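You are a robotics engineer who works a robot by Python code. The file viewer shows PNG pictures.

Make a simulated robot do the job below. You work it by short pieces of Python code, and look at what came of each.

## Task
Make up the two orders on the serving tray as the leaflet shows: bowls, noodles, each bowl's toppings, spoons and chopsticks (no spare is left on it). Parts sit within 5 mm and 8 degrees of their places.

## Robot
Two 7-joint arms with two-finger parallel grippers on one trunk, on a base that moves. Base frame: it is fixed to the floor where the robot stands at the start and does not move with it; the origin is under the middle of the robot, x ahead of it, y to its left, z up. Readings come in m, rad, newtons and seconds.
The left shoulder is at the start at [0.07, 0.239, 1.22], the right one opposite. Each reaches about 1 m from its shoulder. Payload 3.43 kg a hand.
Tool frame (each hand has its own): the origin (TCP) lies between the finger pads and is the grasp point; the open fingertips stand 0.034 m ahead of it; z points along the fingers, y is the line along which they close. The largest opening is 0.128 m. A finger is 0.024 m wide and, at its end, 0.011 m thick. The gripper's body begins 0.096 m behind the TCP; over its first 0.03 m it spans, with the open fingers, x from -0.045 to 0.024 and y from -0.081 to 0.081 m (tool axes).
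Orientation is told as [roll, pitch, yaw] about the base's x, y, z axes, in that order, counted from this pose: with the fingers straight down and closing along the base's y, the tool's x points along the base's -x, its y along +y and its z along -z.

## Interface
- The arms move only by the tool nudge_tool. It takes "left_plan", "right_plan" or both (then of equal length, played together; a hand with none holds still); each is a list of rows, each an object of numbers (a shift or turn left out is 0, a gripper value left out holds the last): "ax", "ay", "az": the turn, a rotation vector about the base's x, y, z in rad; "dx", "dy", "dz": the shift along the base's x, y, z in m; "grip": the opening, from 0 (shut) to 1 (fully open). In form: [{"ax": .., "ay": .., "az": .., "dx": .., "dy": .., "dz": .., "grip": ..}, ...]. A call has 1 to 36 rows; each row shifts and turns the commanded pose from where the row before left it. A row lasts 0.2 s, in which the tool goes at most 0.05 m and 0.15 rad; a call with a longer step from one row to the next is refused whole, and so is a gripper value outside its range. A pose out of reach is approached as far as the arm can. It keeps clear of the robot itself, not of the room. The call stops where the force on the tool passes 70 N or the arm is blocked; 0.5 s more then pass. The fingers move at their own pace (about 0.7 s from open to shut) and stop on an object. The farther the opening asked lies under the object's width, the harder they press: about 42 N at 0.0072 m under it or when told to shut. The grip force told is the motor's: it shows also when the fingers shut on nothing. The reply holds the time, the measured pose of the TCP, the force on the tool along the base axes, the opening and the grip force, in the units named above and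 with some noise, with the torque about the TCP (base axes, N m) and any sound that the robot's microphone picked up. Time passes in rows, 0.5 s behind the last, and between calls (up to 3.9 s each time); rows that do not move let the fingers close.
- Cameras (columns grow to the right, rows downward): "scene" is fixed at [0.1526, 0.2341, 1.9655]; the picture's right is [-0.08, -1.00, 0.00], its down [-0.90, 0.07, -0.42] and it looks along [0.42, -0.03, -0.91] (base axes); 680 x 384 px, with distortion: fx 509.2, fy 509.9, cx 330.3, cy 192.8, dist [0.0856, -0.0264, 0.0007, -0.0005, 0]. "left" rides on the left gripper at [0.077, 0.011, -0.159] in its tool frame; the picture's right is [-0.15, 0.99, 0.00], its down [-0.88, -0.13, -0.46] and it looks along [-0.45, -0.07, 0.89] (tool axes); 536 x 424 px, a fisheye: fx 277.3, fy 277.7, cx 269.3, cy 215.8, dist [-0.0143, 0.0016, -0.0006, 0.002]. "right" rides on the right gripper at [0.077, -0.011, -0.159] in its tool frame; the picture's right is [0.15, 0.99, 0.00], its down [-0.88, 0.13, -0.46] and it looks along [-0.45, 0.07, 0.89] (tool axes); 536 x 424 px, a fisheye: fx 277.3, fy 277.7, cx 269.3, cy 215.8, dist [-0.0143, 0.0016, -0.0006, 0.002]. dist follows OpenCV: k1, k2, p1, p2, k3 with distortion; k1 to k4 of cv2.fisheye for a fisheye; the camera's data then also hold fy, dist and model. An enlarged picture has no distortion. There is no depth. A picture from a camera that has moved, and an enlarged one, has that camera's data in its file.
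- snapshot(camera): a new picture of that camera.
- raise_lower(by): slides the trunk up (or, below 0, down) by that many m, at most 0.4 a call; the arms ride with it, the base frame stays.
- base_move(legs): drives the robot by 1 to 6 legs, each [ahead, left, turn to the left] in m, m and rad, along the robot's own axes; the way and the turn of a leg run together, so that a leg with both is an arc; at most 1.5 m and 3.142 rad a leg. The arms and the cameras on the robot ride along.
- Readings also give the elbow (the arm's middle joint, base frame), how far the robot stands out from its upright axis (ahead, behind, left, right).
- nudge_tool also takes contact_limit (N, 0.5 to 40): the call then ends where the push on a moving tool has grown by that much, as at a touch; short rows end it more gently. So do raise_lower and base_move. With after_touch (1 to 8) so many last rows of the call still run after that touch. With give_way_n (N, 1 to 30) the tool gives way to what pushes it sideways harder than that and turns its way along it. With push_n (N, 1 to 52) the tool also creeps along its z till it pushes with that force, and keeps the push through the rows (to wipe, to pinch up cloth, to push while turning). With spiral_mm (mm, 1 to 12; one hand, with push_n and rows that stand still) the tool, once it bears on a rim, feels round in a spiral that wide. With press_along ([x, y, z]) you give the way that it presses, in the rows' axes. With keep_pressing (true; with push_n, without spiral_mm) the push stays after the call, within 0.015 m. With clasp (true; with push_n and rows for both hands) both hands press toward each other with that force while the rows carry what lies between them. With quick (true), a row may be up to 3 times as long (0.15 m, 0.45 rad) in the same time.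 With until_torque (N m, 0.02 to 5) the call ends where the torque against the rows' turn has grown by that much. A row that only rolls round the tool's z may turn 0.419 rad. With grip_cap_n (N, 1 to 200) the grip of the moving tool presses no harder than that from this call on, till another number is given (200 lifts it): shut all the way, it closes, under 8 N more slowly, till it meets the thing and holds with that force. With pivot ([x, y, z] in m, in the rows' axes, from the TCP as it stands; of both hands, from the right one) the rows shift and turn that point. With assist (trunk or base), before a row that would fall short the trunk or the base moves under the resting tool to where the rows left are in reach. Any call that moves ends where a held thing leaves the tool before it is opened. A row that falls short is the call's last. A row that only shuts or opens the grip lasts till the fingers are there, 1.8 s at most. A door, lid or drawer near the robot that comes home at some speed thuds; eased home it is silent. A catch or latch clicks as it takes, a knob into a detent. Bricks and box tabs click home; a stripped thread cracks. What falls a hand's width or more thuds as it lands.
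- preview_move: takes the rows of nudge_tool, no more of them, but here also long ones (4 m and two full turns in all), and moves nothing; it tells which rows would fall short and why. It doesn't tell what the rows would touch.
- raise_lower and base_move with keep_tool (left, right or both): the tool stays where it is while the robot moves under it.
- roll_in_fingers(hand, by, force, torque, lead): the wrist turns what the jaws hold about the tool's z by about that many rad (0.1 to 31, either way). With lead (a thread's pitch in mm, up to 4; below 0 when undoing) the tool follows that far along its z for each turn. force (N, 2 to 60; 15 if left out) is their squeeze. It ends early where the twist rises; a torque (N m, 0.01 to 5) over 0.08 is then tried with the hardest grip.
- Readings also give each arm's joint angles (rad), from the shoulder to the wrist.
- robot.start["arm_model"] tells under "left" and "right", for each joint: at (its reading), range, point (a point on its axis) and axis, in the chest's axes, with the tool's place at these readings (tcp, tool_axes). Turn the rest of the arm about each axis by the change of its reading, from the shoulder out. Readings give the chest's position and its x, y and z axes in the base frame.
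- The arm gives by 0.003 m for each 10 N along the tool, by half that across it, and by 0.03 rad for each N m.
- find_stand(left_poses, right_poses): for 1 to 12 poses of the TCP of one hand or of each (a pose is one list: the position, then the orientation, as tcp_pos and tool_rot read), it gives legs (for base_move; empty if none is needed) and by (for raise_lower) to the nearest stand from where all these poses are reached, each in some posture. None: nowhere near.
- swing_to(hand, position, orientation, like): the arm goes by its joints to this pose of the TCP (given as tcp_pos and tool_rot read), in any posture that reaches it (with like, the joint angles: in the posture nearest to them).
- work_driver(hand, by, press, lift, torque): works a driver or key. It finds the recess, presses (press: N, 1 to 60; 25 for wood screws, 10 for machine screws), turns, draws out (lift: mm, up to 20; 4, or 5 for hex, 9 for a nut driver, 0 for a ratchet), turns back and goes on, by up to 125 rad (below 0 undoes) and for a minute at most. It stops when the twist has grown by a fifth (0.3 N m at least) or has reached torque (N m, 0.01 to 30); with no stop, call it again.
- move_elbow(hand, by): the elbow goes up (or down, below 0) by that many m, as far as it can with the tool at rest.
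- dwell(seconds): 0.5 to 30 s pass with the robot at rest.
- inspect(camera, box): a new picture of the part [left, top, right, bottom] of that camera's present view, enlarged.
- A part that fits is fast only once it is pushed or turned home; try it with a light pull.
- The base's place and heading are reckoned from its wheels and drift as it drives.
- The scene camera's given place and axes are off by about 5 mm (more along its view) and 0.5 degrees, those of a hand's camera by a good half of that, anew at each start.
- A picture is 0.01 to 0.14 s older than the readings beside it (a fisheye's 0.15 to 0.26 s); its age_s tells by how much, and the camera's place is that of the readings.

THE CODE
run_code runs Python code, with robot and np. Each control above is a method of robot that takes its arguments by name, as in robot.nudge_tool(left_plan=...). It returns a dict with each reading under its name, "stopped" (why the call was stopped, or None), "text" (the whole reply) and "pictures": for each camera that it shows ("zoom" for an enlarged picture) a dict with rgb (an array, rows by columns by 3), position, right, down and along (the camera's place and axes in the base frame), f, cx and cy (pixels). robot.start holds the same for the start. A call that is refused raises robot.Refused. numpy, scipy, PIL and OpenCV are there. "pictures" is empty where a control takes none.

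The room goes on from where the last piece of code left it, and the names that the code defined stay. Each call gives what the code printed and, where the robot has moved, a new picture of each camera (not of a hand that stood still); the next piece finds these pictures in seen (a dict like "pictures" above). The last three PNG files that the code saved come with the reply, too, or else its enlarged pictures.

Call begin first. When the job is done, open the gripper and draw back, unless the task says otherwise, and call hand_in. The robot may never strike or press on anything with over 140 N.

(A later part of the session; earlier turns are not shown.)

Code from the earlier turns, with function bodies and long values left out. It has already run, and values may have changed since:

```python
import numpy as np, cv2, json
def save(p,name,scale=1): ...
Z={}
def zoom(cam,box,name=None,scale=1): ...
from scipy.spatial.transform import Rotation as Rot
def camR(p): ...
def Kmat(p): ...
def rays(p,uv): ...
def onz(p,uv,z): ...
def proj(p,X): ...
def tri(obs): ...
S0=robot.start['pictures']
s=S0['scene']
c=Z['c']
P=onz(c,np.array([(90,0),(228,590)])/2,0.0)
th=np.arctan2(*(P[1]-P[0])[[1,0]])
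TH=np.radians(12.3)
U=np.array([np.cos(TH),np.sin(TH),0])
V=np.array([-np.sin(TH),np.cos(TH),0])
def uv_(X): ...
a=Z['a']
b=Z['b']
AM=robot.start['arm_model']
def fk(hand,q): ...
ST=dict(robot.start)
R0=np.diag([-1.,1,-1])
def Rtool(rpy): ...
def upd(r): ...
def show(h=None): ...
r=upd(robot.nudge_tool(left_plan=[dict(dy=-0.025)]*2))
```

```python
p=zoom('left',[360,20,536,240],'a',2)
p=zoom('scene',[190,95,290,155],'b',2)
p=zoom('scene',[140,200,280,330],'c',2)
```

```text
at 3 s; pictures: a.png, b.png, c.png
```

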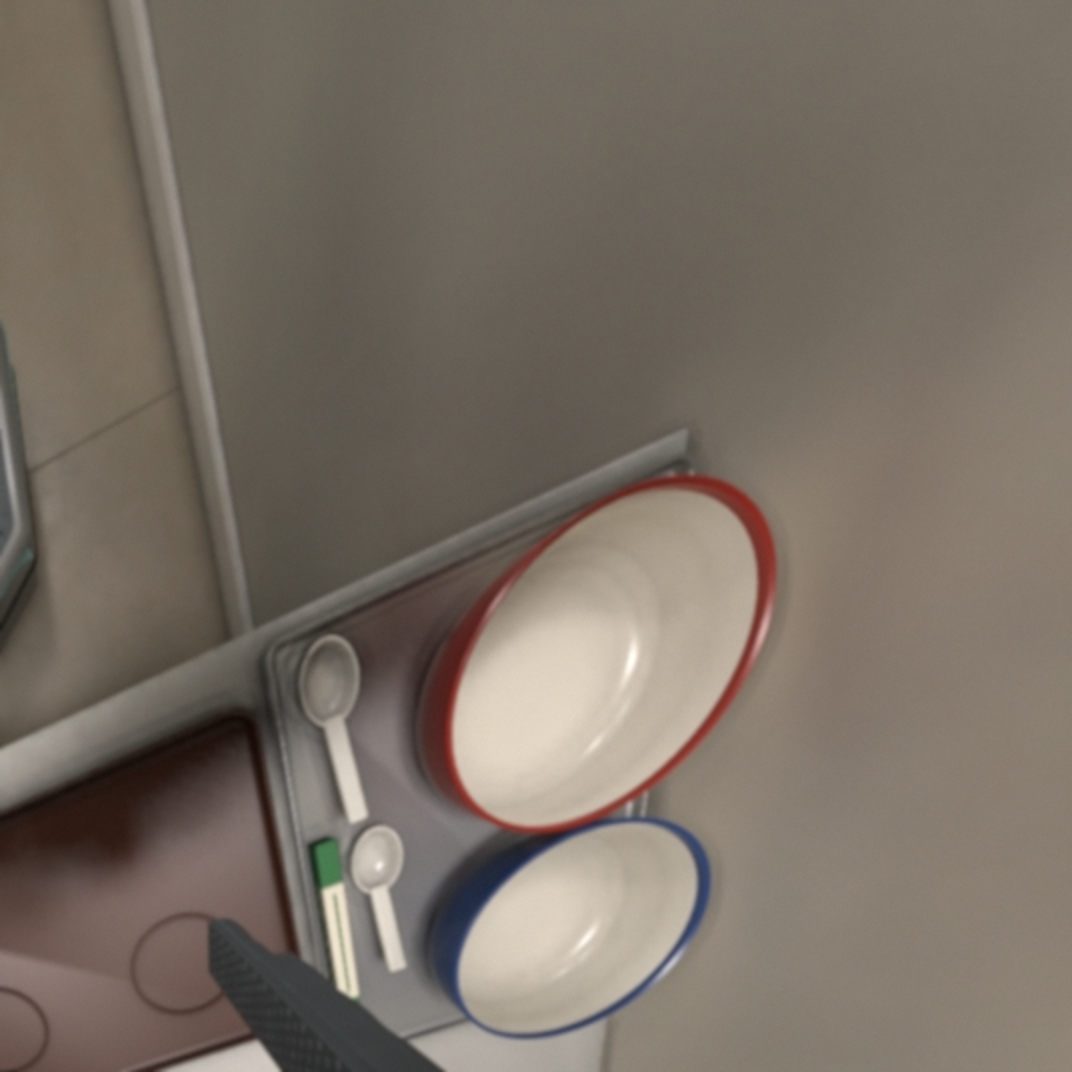

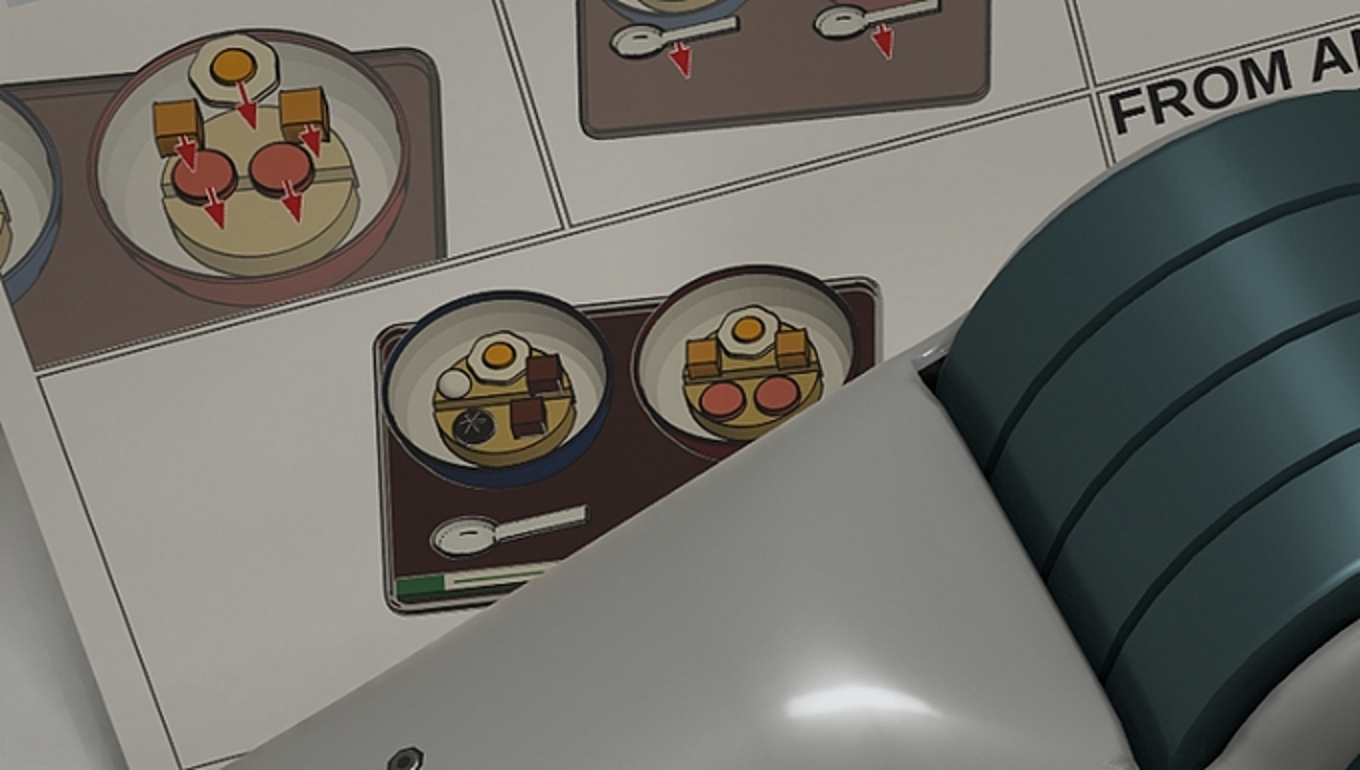

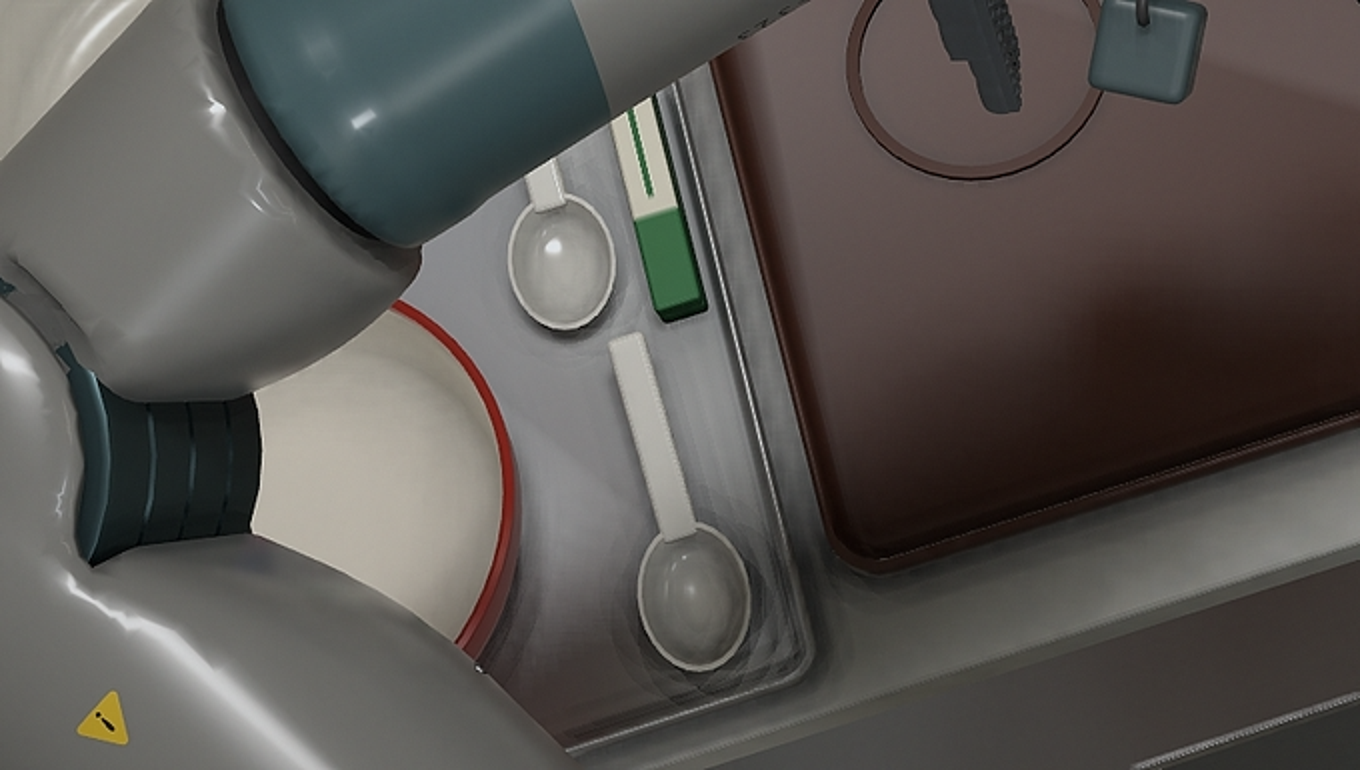

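```python
from scipy.optimize import least_squares
def chest():
    return np.array(ST['chest position']),np.array(ST['chest axes']).T
def fkw(hand,q,ch=None):
    cp,cR=ch or chest(); t,R,pts=fk(hand,q)
    return cp+cR@t,cR@R,cp+pts@cR.T
def swivel_pt(hand,pos,R,psi,ch):
    cp,cR=ch; sh=cp+cR@np.array(AM[hand]['point'][1]); w=pos-R[:,2]*0.236
    n=w-sh;d=np.linalg.norm(n);n/=d;l1,l2=0.4295,0.338
    a=(l1*l1-l2*l2+d*d)/(2*d);rr=np.sqrt(max(l1*l1-a*a,0))
    dn=np.array([0,0,-1.]);dn-=n*(dn@n);dn/=np.linalg.norm(dn)
    out=np.cross(n,dn)*(1 if hand=='left' else -1)
    return sh+a*n+rr*(np.cos(psi)*dn+np.sin(psi)*out)
def ik(hand,pos,R,psi,ch=None,q0=None):
    ch=ch or chest();pos=np.array(pos,float);e=swivel_pt(hand,pos,R,psi,ch)
    lo,hi=np.array(AM[hand]['range']).T
    q0=np.clip(np.array(q0 if q0 is not None else ST[hand+'_joint angles']),lo+1e-3,hi-1e-3)
    def f(q):
        t,Rq,pts=fkw(hand,q,ch)
        return np.r_[(t-pos)*10,Rot.from_matrix(Rq@R.T).as_rotvec()*3,(pts[3]-e)*0.3]
    s=least_squares(f,q0,bounds=(lo,hi),max_nfev=60)
    t,Rq,pts=fkw(hand,s.x,ch)
    return s.x,np.linalg.norm(t-pos),pts
def W(u,v,z): return U*u+V*v+np.array([0,0,z])
print(fkw('left',ST['left_joint angles'])[0],ST['left_tcp_pos'])
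for cz in (1.3,1.45):
  ch=(W(0.12,0.05,cz),Rot.from_euler('z',TH).as_matrix())
  for hand,tg in (('left',(0.56,0.42,0.92)),('left',(0.7,0.2,0.92)),('right',(0.84,-0.33,0.88)),('right',(0.53,-0.13,0.88)),('right',(0.7,0.2,0.92))):
    print(cz,hand,tg)
    for psi in (0,20,40,60,90,120,140):
        q,e,pts=ik(hand,W(*tg),Rtool([0,0,TH]),np.radians(psi),ch)
        print('   ',psi,np.round(q,2),round(e,4),np.round(uv_(pts[3]),3))
```

```text
[0.527  0.255  1.1173] [0.5322, 0.2557, 1.1151]
1.3 left (0.56, 0.42, 0.92)
    0 [ 0.3   0.84 -0.3   2.17 -2.14  2.01 -2.44] 0.0003 [0.303 0.6   1.029]
    20 [ 0.3   0.84 -0.3   2.17 -2.14  2.01 -2.44] 0.0002 [0.303 0.6   1.029]
    40 [ 0.3   0.84 -0.3   2.17 -2.14  2.01 -2.44] 0.0001 [0.303 0.6   1.029]
    60 [ 0.34  0.91 -0.39  2.17 -2.09  1.93 -2.39] 0.0 [0.306 0.618 1.053]
    90 [ 0.94  1.19 -1.26  2.17 -1.91  1.47 -2.18] 0.0 [0.343 0.676 1.2  ]
    120 [ 1.88  1.07 -2.45  2.17 -1.8   0.99 -2.04] 0.0 [0.407 0.654 1.347]
    140 [ 1.96  1.02 -2.57  2.17 -1.79  0.92 -2.01] 0.0001 [0.419 0.643 1.367]
1.3 left (0.7, 0.2, 0.92)
    0 [ 0.79  0.4  -0.79  1.76 -2.27  2.01 -2.23] 0.0002 [0.488 0.433 1.032]
    20 [ 0.79  0.4  -0.79  1.76 -2.27  2.01 -2.23] 0.0001 [0.488 0.433 1.033]
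    40 [ 0.79  0.4  -0.79  1.76 -2.26  2.01 -2.23] 0.0 [0.488 0.433 1.033]
    60 [ 0.93  0.5  -1.03  1.76 -2.09  1.84 -2.1 ] 0.0 [0.508 0.469 1.082]
    90 [ 1.33  0.58 -1.62  1.76 -1.8   1.43 -1.94] 0.0 [0.55  0.498 1.211]
    120 [ 1.72  0.46 -2.21  1.76 -1.54  0.99 -1.9 ] 0.0 [0.579 0.456 1.34 ]
    140 [ 1.89  0.29 -2.53  1.76 -1.31  0.7  -1.95] 0.0 [0.587 0.394 1.409]
1.3 right (0.84, -0.33, 0.88)
    0 [ 0.87  0.43 -0.44  1.06 -2.51  1.79 -3.  ] 0.0001 [ 0.506 -0.357  1.069]
    20 [ 0.87  0.43 -0.44  1.06 -2.51  1.79 -3.  ] 0.0 [ 0.506 -0.358  1.069]
    40 [ 0.88  0.46 -0.51  1.06 -2.46  1.77 -2.97] 0.0 [ 0.506 -0.365  1.075]
    60 [ 1.    0.58 -0.87  1.06 -2.15  1.62 -2.84] 0.0 [ 0.51  -0.403  1.116]
    90 [ 1.26  0.67 -1.5   1.06 -1.72  1.35 -2.74] 0.0 [ 0.526 -0.429  1.195]
    120 [ 1.54  0.61 -2.14  1.06 -1.28  1.06 -2.76] 0.0 [ 0.552 -0.412  1.273]
    140 [ 1.67  0.5  -2.52  1.06 -0.93  0.88 -2.86] 0.0 [ 0.571 -0.379  1.315]
1.3 right (0.53, -0.13, 0.88)
    0 [ 0.52  0.6  -0.85  2.26 -2.26  2.01 -1.96] 0.0003 [ 0.387 -0.411  0.992]
    20 [ 0.52  0.6  -0.85  2.26 -2.26  2.01 -1.96] 0.0002 [ 0.388 -0.411  0.992]
    40 [ 0.52  0.6  -0.85  2.26 -2.26  2.01 -1.96] 0.0001 [ 0.388 -0.411  0.993]
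    60 [ 0.63  0.66 -1.    2.26 -2.2   1.9  -1.87] 0.0 [ 0.409 -0.433  1.025]
    90 [ 1.16  0.76 -1.68  2.26 -2.04  1.46 -1.6 ] 0.0 [ 0.49  -0.462  1.167]
    120 [ 1.65  0.59 -2.31  2.26 -2.    1.   -1.37] 0.0 [ 0.556 -0.407  1.308]
    140 [ 1.81  0.41 -2.57  2.26 -2.04  0.75 -1.21] 0.0 [ 0.579 -0.346  1.372]
1.3 right (0.7, 0.2, 0.92)
    0 [ 0.81 -0.3  -0.75  1.24 -2.75  2.01 -2.24] 0.0002 [ 0.494 -0.042  1.041]
    20 [ 0.81 -0.3  -0.76  1.25 -2.74  2.01 -2.23] 0.0 [ 0.495 -0.043  1.041]
    40 [ 0.94 -0.19 -1.01  1.24 -2.42  1.89 -2.04] 0.0 [ 0.533 -0.082  1.072]
    60 [ 1.11 -0.12 -1.28  1.24 -2.12  1.72 -1.89] 0.0 [ 0.568 -0.11   1.123]
    90 [ 1.38 -0.09 -1.7   1.24 -1.71  1.4  -1.78] 0.0 [ 0.6   -0.117  1.217]
    120 [ 1.63 -0.18 -2.12  1.24 -1.3   1.07 -1.8 ] 0.0 [ 0.602 -0.084  1.311]
    140 [ 1.78 -0.3  -2.39  1.24 -0.97  0.86 -1.91] 0.0 [ 0.585 -0.043  1.361]
1.45 left (0.56, 0.42, 0.92)
    0 [ 0.05  0.39  0.01  1.93 -2.72  1.96 -3.  ] 0.0001 [0.238 0.452 1.057]
    20 [ 0.05  0.39  0.01  1.93 -2.72  1.96 -3.  ] 0.0 [0.238 0.452 1.057]
    40 [ 0.06  0.54 -0.14  1.93 -2.57  1.87 -2.83] 0.0 [0.241 0.505 1.084]
    60 [ 0.15  0.78 -0.44  1.93 -2.37  1.67 -2.58] 0.0 [0.263 0.581 1.145]
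    90 [ 0.6   1.05 -1.16  1.93 -2.16  1.31 -2.28] 0.0 [0.331 0.646 1.261]
    120 [ 1.34  1.01 -2.17  1.93 -2.05  0.9  -2.01] 0.0 [0.425 0.638 1.377]
    140 [ 1.58  0.86 -2.57  1.93 -2.04  0.67 -1.85] 0.0 [0.478 0.603 1.428]
1.45 left (0.7, 0.2, 0.92)
    0 [ 0.44  0.11 -0.4   1.53 -2.86  1.9  -2.73] 0.0 [0.395 0.325 1.078]
    20 [ 0.45  0.14 -0.44  1.53 -2.82  1.89 -2.69] 0.0 [0.399 0.334 1.081]
    40 [ 0.57  0.32 -0.74  1.53 -2.53  1.77 -2.44] 0.0 [0.431 0.401 1.117]
    60 [ 0.75  0.45 -1.09  1.53 -2.29  1.59 -2.25] 0.0 [0.47  0.448 1.171]
    90 [ 1.11  0.51 -1.67  1.53 -1.98  1.25 -2.03] 0.0 [0.533 0.469 1.275]
    120 [ 1.44  0.39 -2.23  1.53 -1.7   0.86 -1.91] 0.0 [0.585 0.428 1.378]
    140 [ 1.59  0.23 -2.55  1.53 -1.48  0.6  -1.9 ] 0.0 [0.607 0.371 1.433]
1.45 right (0.84, -0.33, 0.88)
    0 [ 0.97  0.44 -1.09  0.63 -2.05  1.25 -3.  ] 0.0001 [ 0.524 -0.345  1.236]
    20 [ 0.97  0.44 -1.09  0.63 -2.05  1.25 -3.  ] 0.0001 [ 0.524 -0.345  1.236]
    40 [ 0.97  0.44 -1.09  0.63 -2.05  1.25 -3.  ] 0.0001 [ 0.524 -0.345  1.236]
    60 [ 0.97  0.44 -1.1   0.63 -2.05  1.25 -3.  ] 0.0 [ 0.524 -0.345  1.237]
    90 [ 1.07  0.46 -1.47  0.63 -1.74  1.14 -2.96] 0.0 [ 0.536 -0.352  1.262]
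    120 [ 1.22  0.44 -2.04  0.63 -1.24  0.96 -2.98] 0.0 [ 0.557 -0.345  1.3  ]
    140 [ 1.26  0.42 -2.19  0.63 -1.1   0.92 -3.  ] 0.0 [ 0.563 -0.34   1.309]
1.45 right (0.53, -0.13, 0.88)
    0 [ 0.06  0.26 -0.43  1.97 -2.86  1.9  -2.62] 0.0 [ 0.242 -0.287  1.036]
    20 [ 0.06  0.26 -0.43  1.97 -2.86  1.9  -2.61] 0.0 [ 0.242 -0.287  1.036]
    40 [ 0.2   0.46 -0.71  1.97 -2.65  1.79 -2.33] 0.0 [ 0.289 -0.363  1.071]
    60 [ 0.43  0.63 -1.07  1.97 -2.46  1.61 -2.06] 0.0 [ 0.353 -0.418  1.127]
    90 [ 0.91  0.69 -1.73  1.97 -2.29  1.28 -1.72] 0.0 [ 0.46  -0.439  1.233]
    120 [ 1.33  0.52 -2.33  1.97 -2.22  0.91 -1.38] 0.0 [ 0.552 -0.383  1.339]
    140 [ 1.47  0.38 -2.57  1.97 -2.25  0.72 -1.18] 0.0 [ 0.586 -0.33   1.383]
1.45 right (0.7, 0.2, 0.92)
    0 [ 0.69 -0.31 -0.77  0.96 -2.86  1.66 -2.34] 0.0 [ 0.459 -0.038  1.157]
    20 [ 0.7  -0.3  -0.8   0.96 -2.82  1.66 -2.32] 0.0 [ 0.463 -0.042  1.158]
    40 [ 0.82 -0.22 -1.09  0.96 -2.52  1.57 -2.16] 0.0 [ 0.498 -0.07   1.181]
    60 [ 0.96 -0.17 -1.39  0.96 -2.22  1.45 -2.03] 0.0 [ 0.531 -0.086  1.217]
    90 [ 1.17 -0.18 -1.83  0.96 -1.8   1.21 -1.91] 0.0 [ 0.566 -0.084  1.283]
    120 [ 1.37 -0.27 -2.26  0.96 -1.35  0.94 -1.91] 0.0 [ 0.579 -0.05   1.349]
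    140 [ 1.47 -0.38 -2.55  0.96 -0.99  0.78 -2.  ] 0.0 [ 0.572 -0.014  1.384]
at 3 s; pictures: none, as the robot has not moved
```

```python
X,e=tri([(S0['scene'],(557,213)),(S0['right'],(172,178))]);print(uv_(X),e)
X,e=tri([(S0['scene'],(597,291)),(S0['right'],(153,55))]);print(uv_(X),e)
X,e=tri([(S0['scene'],(610,302)),(S0['right'],(147,42))]);print(uv_(X),e)
r=upd(robot.raise_lower(by=0.10));show();print(ST['chest position'])
r=upd(robot.raise_lower(by=0.12,keep_tool='both'));show();print(ST['chest position'])
```

```text
[ 0.4752 -0.4166  0.9013] [0.00019946876705544903, 0.00019946876705532527]
[ 0.2975 -0.4305  0.8686] [0.0008837235016207248, 0.0008837235016205901]
[ 0.2713 -0.4459  0.8589] [0.0027869973133309123, 0.0027869973133310263]
left tcp [0.5325 0.2555 1.2136] uv [0.5747 0.1362] rot [0.    0.003 0.002] F [-1.1, -0.2, -0.4] op 0.128 0.1 elbow uv [0.4785 0.4525 1.3751] q [1.756, 0.862, -1.422, 1.99, -1.342, 1.78, -1.979] stop None
right tcp [ 0.4918 -0.1763  1.1924] uv [ 0.443 -0.277] rot [-0.002  0.004  0.   ] F [0.4, -0.2, 0.1] op 0.1281 0.1 elbow uv [ 0.2797 -0.5755  1.4103] q [1.855, 0.735, -1.587, 2.124, -1.3, 1.609, -1.749] stop None
[0.0056, 0.0003, 1.3141]
left tcp [0.5309 0.2552 1.2136] uv [0.5731 0.1362] rot [0.    0.004 0.002] F [0.2, 0.2, 0.5] op 0.128 0.0 elbow uv [0.4741 0.4597 1.4339] q [1.557, 0.89, -1.503, 2.059, -1.553, 1.625, -1.972] stop None
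right tcp [ 0.4903 -0.1767  1.1933] uv [ 0.4414 -0.2771] rot [-0.001  0.004  0.   ] F [0.6, 0.5, -0.2] op 0.1281 0.1 elbow uv [ 0.2928 -0.5774  1.4579] q [1.66, 0.738, -1.698, 2.176, -1.555, 1.478, -1.71] stop None
[0.0058, 0.0007, 1.4353]
at 7 s; pictures: scene, right, left
```

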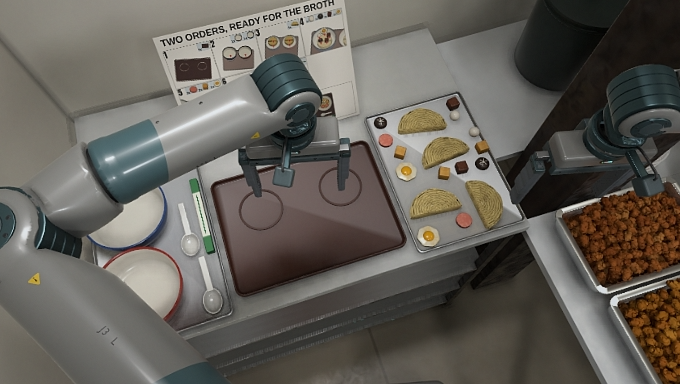

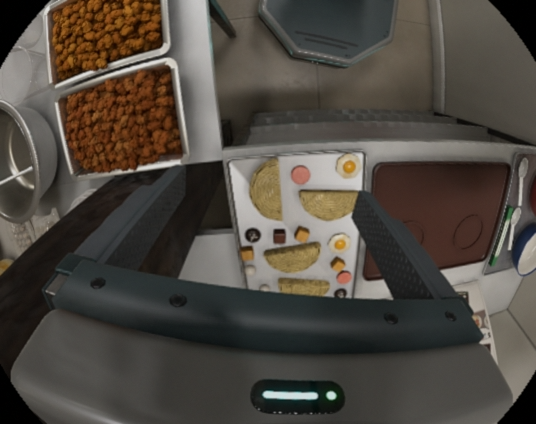

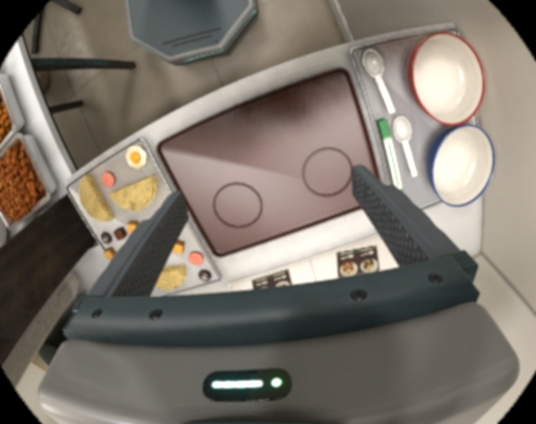

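```python
for i in range(3):
    r=upd(robot.nudge_tool(left_plan=[dict(dz=-0.025,dy=-0.005)]*2,right_plan=[dict(dz=-0.02)]*2));show()
    if uv_(ST['left_elbow'])[1]>0.485: break
r=upd(robot.move_elbow(hand='left',by=-0.06));show('left');print(r['text'][-300:])
r=upd(robot.move_elbow(hand='right',by=-0.15));show('right')
```

```text
left tcp [0.5325 0.2459 1.1634] uv [0.5727 0.1268] rot [0.    0.003 0.002] F [-1.3, -0.1, 0.0] op 0.128 0.0 elbow uv [0.4783 0.4549 1.4048] q [1.473, 0.867, -1.536, 2.056, -1.648, 1.564, -1.953] stop None
right tcp [ 0.4904 -0.177   1.1547] uv [ 0.4414 -0.2774] rot [-0.001  0.002  0.   ] F [0.5, -0.4, -0.7] op 0.1281 0.0 elbow uv [ 0.2934 -0.579   1.4376] q [1.592, 0.737, -1.728, 2.169, -1.642, 1.443, -1.705] stop None
left tcp [0.5326 0.2351 1.114 ] uv [0.5705 0.1162] rot [0.    0.004 0.002] F [-0.8, 0.6, 0.0] op 0.128 0.1 elbow uv [0.4844 0.4442 1.3835] q [1.396, 0.838, -1.585, 2.033, -1.74, 1.494, -1.939] stop None
right tcp [ 0.4903 -0.1785  1.1136] uv [ 0.441  -0.2789] rot [-0.002  0.002  0.   ] F [-0.3, -0.2, 0.5] op 0.1281 0.0 elbow uv [ 0.2917 -0.5765  1.4131] q [1.518, 0.731, -1.763, 2.15, -1.733, 1.403, -1.705] stop None
left tcp [0.5309 0.2257 1.0658] uv [0.5668 0.1074] rot [0.    0.003 0.002] F [0.2, 0.5, -0.3] op 0.128 0.0 elbow uv [0.4854 0.4316 1.3594] q [1.342, 0.805, -1.635, 2.0, -1.815, 1.429, -1.923] stop None
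right tcp [ 0.4906 -0.1773  1.0751] uv [ 0.4416 -0.2777] rot [-0.001  0.002  0.   ] F [-0.1, 0.0, -0.5] op 0.1281 0.1 elbow uv [ 0.2933 -0.5727  1.393 ] q [1.48, 0.717, -1.815, 2.122, -1.796, 1.351, -1.702] stop None
left tcp [0.5312 0.2261 1.0659] uv [0.5672 0.1077] rot [-0.002  0.004  0.002] F [-0.3, -0.5, -0.1] op 0.128 0.1 elbow uv [0.4669 0.4307 1.2954] q [1.108, 0.791, -1.321, 1.998, -1.901, 1.62, -1.983] stop None
47, -1.703]
right_elbow: [0.4086, -0.4971, 1.393]
trunk travel left (down, up): [-0.916, 0.024]
robot x, y, heading: [-0.0005, -0.0023, 0.002]
stands out: [0.583, 0.299, 0.598, 0.573]
chest position: [0.0055, 0.0008, 1.4347]
chest axes: [[1.0, 0.0, -0.004], [0.0, 1.0, -0.0002], [0.004, 0.0002, 1.0]]
right tcp [ 0.4907 -0.1771  1.0751] uv [ 0.4417 -0.2776] rot [-0.001  0.002  0.   ] F [-0.2, 0.2, 0.3] op 0.1281 0.0 elbow uv [ 0.2538 -0.5521  1.243 ] q [0.956, 0.681, -1.145, 2.119, -1.972, 1.812, -1.855] stop None
at 14 s; pictures: scene, right, left
```

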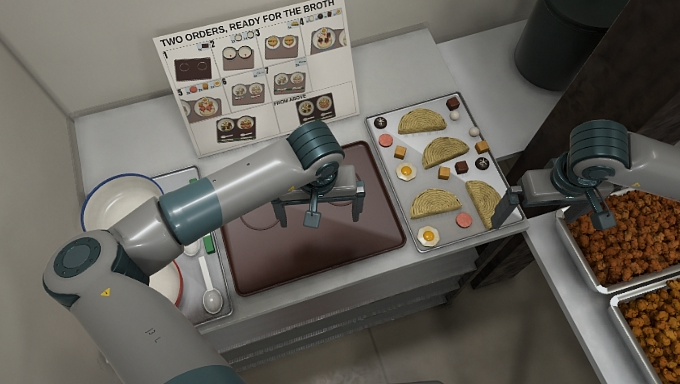

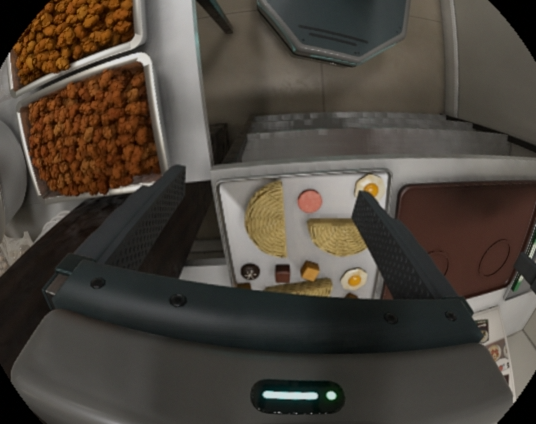

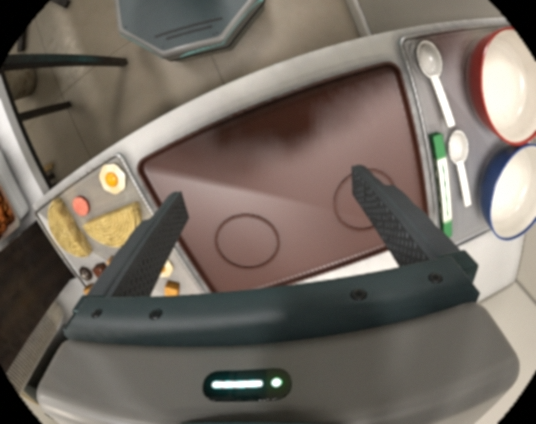

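```python
LZ=[]
for y0 in (-5,35,75,110):
    for x0 in (145,215,280):
        LZ.append(zoom('scene',[x0,max(y0,0),x0+90,max(y0,0)+51]))
print([round(p['f']) for p in LZ])
# virtual pinhole mosaic with scene's axes
def mosaic(PS,box,f):
    # box in normalised coords
    x0,y0,x1,y1=box;Wd=int((x1-x0)*f);H=int((y1-y0)*f)
    acc=np.zeros((H,Wd,3));wt=np.zeros((H,Wd))
    vp=dict(PS[0]);vp.update(f=f,cx=-x0*f,cy=-y0*f)
    gx,gy=np.meshgrid(np.arange(Wd),np.arange(H))
    d=np.c_[(gx.ravel()-vp['cx'])/f,(gy.ravel()-vp['cy'])/f,np.ones(gx.size)]@camR(vp)
    for p in PS:
        q=proj(p,d+p['position']).reshape(H,Wd,2).astype(np.float32)
        h,w=p['rgb'].shape[:2]
        im=cv2.remap(p['rgb'],q[...,0],q[...,1],cv2.INTER_CUBIC)
        m=np.clip(np.minimum(np.minimum(q[...,0]-2,w-3-q[...,0]),np.minimum(q[...,1]-2,h-3-q[...,1])),0,30)
        acc+=im*m[...,None];wt+=m
    vp['rgb']=np.clip(acc/np.maximum(wt,1e-6)[...,None],0,255).astype(np.uint8)
    return vp
LM=mosaic(LZ,(-0.36,-0.375,0.07,-0.055),3800)
save(LM,'leaf.png');print(LM['rgb'].shape)
```

```text
[3874, 3884, 3874, 3855, 3874, 3863, 3849, 3855, 3853, 3855, 3855, 3850]
(1216, 1634, 3)
at 14 s; pictures: leaf.png
```

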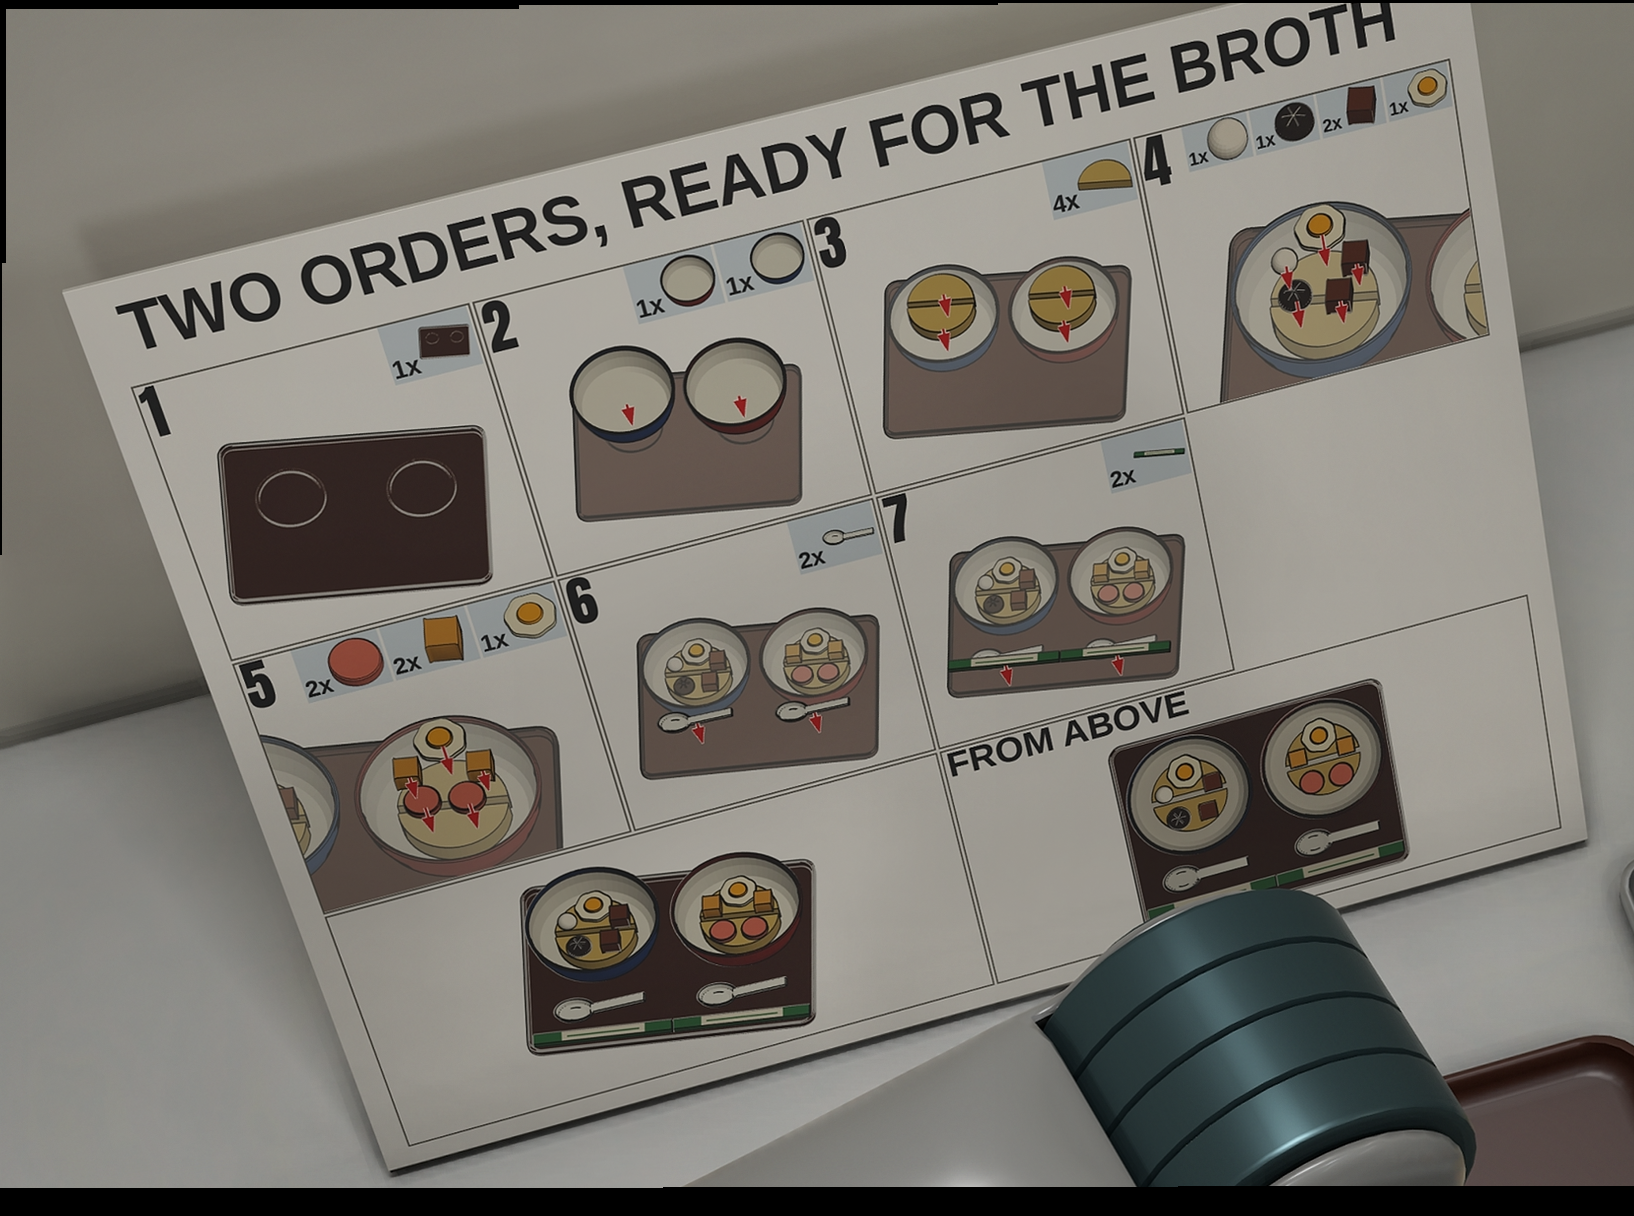

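```python
r=upd(robot.move_elbow(hand='left',by=-0.12));show('left')
for i in range(4):
    r=upd(robot.nudge_tool(left_plan=[dict(dx=-0.02,dz=-0.01,dy=-0.005)]*2));show('left')
    if uv_(ST['left_elbow'])[1]>0.47: break
r=upd(robot.move_elbow(hand='left',by=-0.1));show('left')
```

```text
left tcp [0.5314 0.2256 1.0653] uv [0.5673 0.1072] rot [-0.004  0.004  0.001] F [0.7, -0.2, 0.3] op 0.128 0.0 elbow uv [0.4188 0.3855 1.1751] q [0.716, 0.613, -0.752, 1.995, -2.136, 2.002, -2.175] stop None
left tcp [0.4916 0.2158 1.0445] uv [0.5263 0.1061] rot [-0.001  0.001  0.001] F [-0.4, -0.3, -0.3] op 0.128 0.1 elbow uv [0.4098 0.4104 1.1818] q [0.703, 0.677, -0.874, 2.1, -2.119, 1.918, -2.054] stop None
left tcp [0.4509 0.2066 1.0249] uv [0.4846 0.1058] rot [-0.001 -0.001  0.001] F [0.0, 0.2, -0.3] op 0.128 0.0 elbow uv [0.411  0.432  1.1966] q [0.73, 0.735, -1.033, 2.194, -2.117, 1.824, -1.923] stop None
left tcp [0.412  0.1957 1.0048] uv [0.4442 0.1034] rot [-0.001 -0.001  0.003] F [-0.1, 0.9, -0.2] op 0.128 0.1 elbow uv [0.401  0.437  1.1916] q [0.709, 0.756, -1.138, 2.272, -2.171, 1.775, -1.826] stop None
left tcp [0.3707 0.1859 0.9856] uv [0.4018 0.1027] rot [-0.001  0.001  0.001] F [0.8, -0.2, 0.8] op 0.128 0.0 elbow uv [0.38   0.4403 1.1745] q [0.642, 0.75, -1.19, 2.337, -2.258, 1.772, -1.759] stop None
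left tcp [0.3707 0.186  0.9855] uv [0.4018 0.1028] rot [-0.002  0.003  0.003] F [-0.3, -0.4, -0.5] op 0.128 0.0 elbow uv [0.3108 0.4065 1.0999] q [0.353, 0.607, -0.808, 2.335, -2.388, 2.009, -1.997] stop None
at 21 s; pictures: scene, left
```

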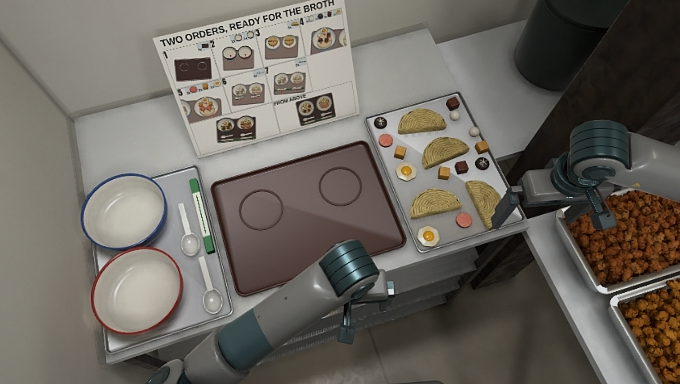

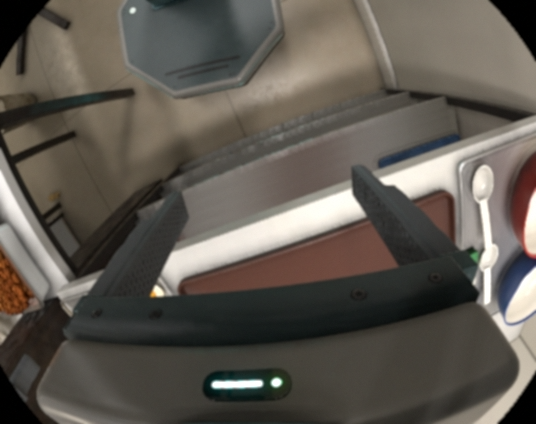

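```python
p=zoom('scene',[70,155,250,365],'a',2)
p=zoom('left',[330,70,520,200],'b',2)
p=zoom('scene',[185,225,235,262],'c',2)
```

```text
at 21 s; pictures: a.png, b.png, c.png
```

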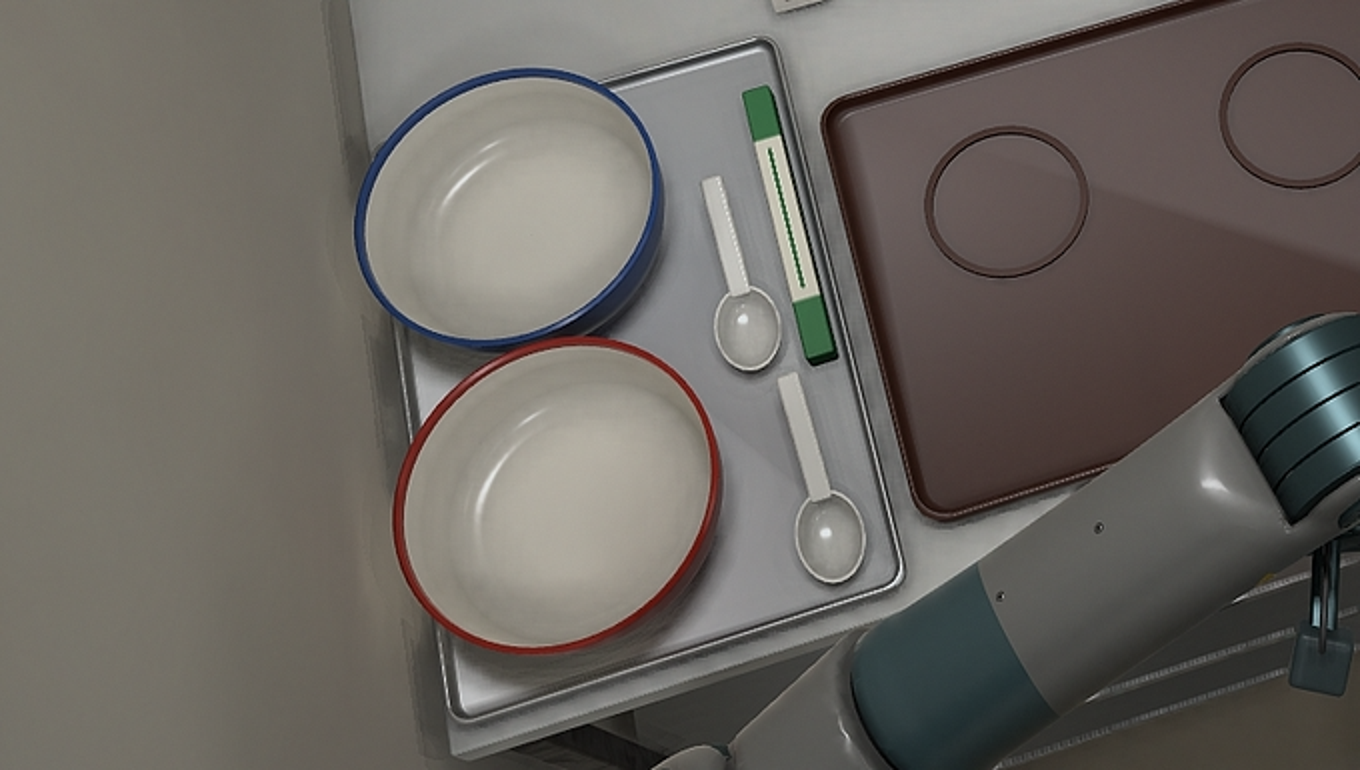

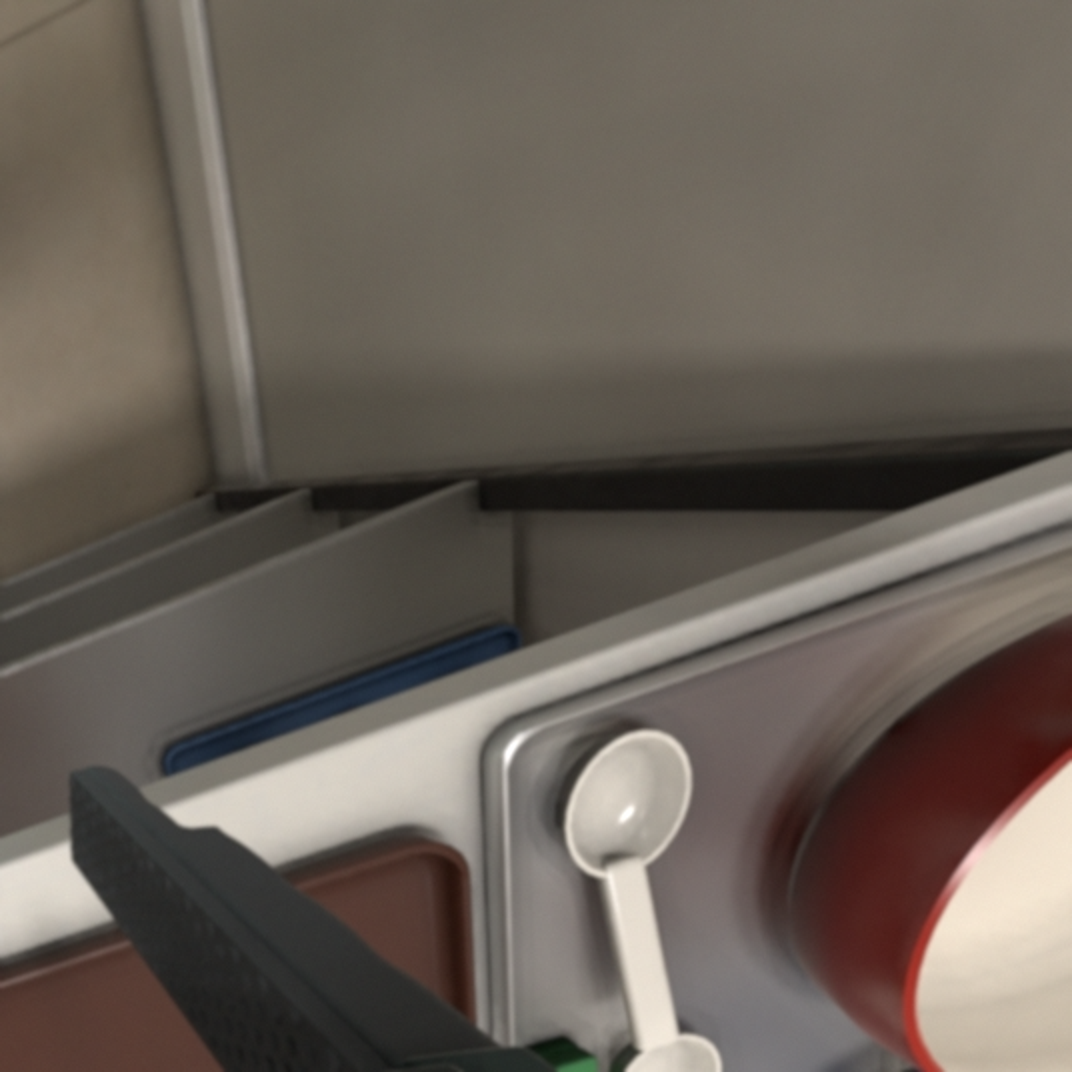

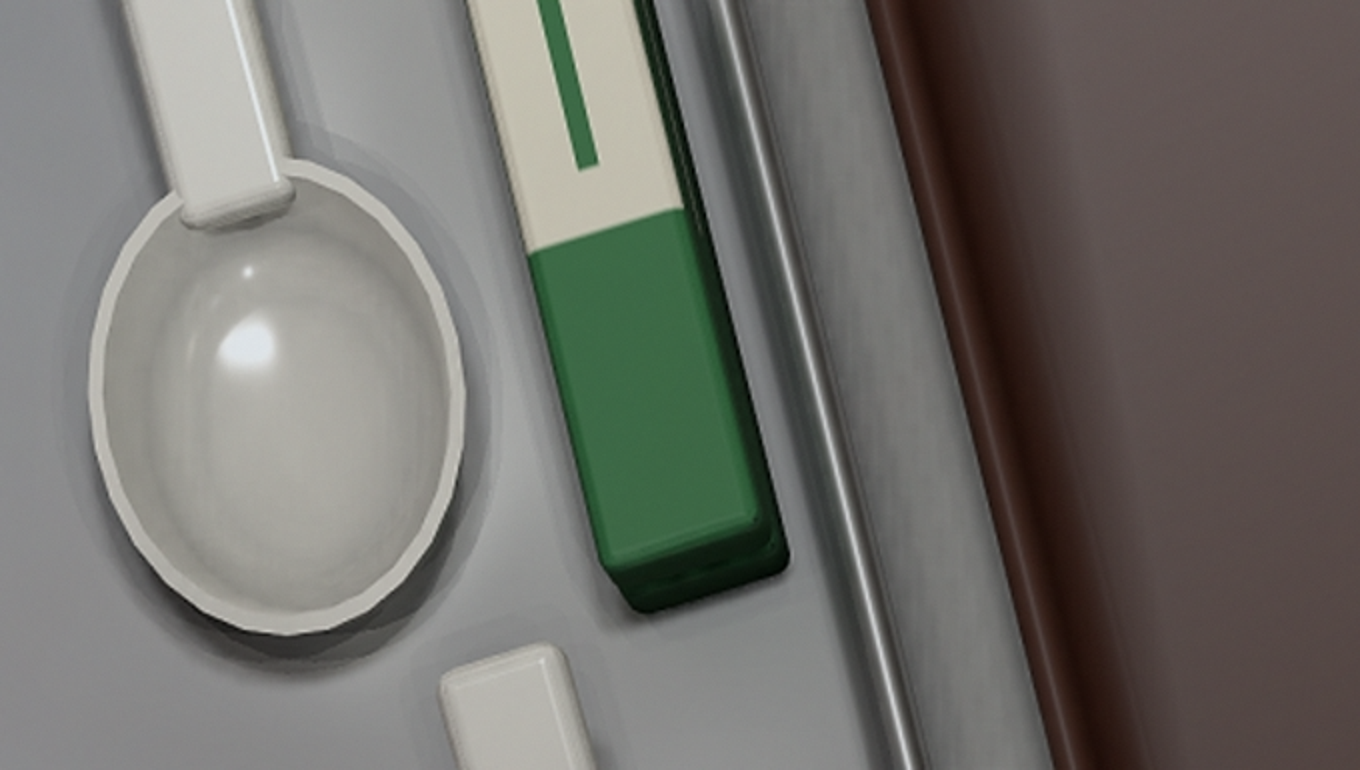

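```python
LZ=[]
for y0 in (78,100):
    for x0 in (262,290,310):
        LZ.append(zoom('scene',[x0,y0,x0+60,y0+34]))
LM2=mosaic(LZ,(-0.125,-0.235,0.06,-0.10),8000)
save(LM2,'leaf.png');print(LM2['rgb'].shape)
```

```text
(1079, 1480, 3)
at 21 s; pictures: leaf.png
```

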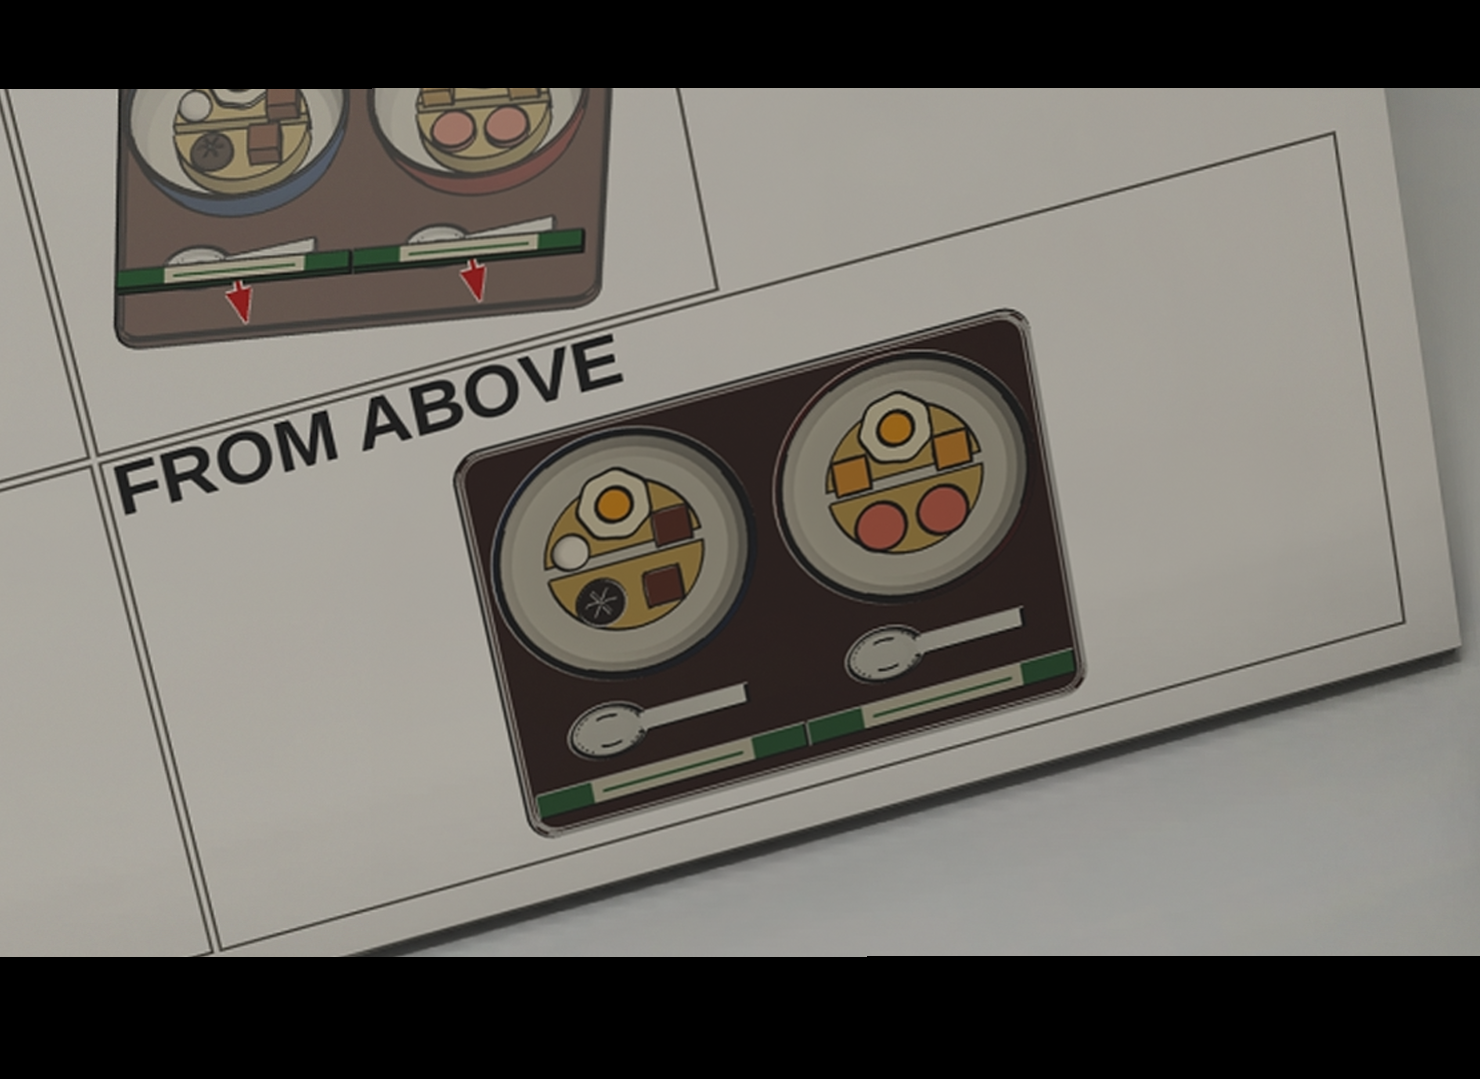

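```python
from scipy.ndimage import map_coordinates, gaussian_filter
def fit_dark_line(g,a,b,hw=5,n=60):
    a=np.array(a,float);b=np.array(b,float);d=(b-a)/np.linalg.norm(b-a);nn=np.array([-d[1],d[0]])
    pts=[]
    for t in np.linspace(0.05,0.95,n):
        c=a+(b-a)*t;s=np.arange(-hw,hw+.01,.1);xy=c+s[:,None]*nn
        v=map_coordinates(g,[xy[:,1],xy[:,0]],order=3);pts.append(xy[np.argmin(v)])
    pts=np.array(pts,np.float32);vx,vy,x0,y0=cv2.fitLine(pts,cv2.DIST_HUBER,0.3,0.001,0.001).ravel()
    return np.cross([x0,y0,1],[x0+vx*100,y0+vy*100,1])
g=gaussian_filter(LM2['rgb'].mean(2),0.8)
C=[(101,464),(1335,132),(1405,622),(220,950)]
Ls=[fit_dark_line(g,C[i],C[(i+1)%4],4) for i in range(4)]
C2=np.array([(lambda x:x[:2]/x[2])(np.cross(Ls[i-1],Ls[i])) for i in range(4)]);print(C2)
d=rays(LM2,C2)
# parallelogram: t0 d0 + t2 d2 = t1 d1 + t3 d3
t=np.r_[1,np.linalg.solve(np.c_[d[1],-d[2],d[3]],d[0])];Pp=d*t[:,None]
e1=Pp[1]-Pp[0];e2=Pp[3]-Pp[0];asp=np.linalg.norm(e1)/np.linalg.norm(e2)
print('aspect',asp,'angle',np.degrees(np.arccos(e1@e2/np.linalg.norm(e1)/np.linalg.norm(e2))))
Hh=1300;Wd=Hh*asp
Hm=cv2.getPerspectiveTransform(C2.astype(np.float32),np.float32([(0,0),(Wd,0),(Wd,Hh),(0,Hh)])-np.float32([Wd/2-800,0]))
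TOP=cv2.warpPerspective(LM2['rgb'],Hm,(1600,1300),flags=cv2.INTER_CUBIC)
save(np.clip(TOP*1.4,0,255).astype(np.uint8),'top.png')
```

```text
[[  99.2351  463.3772]
 [1333.8431  132.4383]
 [1404.1413  621.8455]
 [ 220.4933  949.8487]]
aspect 2.3121862429526505 angle 89.72142057591074
at 21 s; pictures: top.png
```

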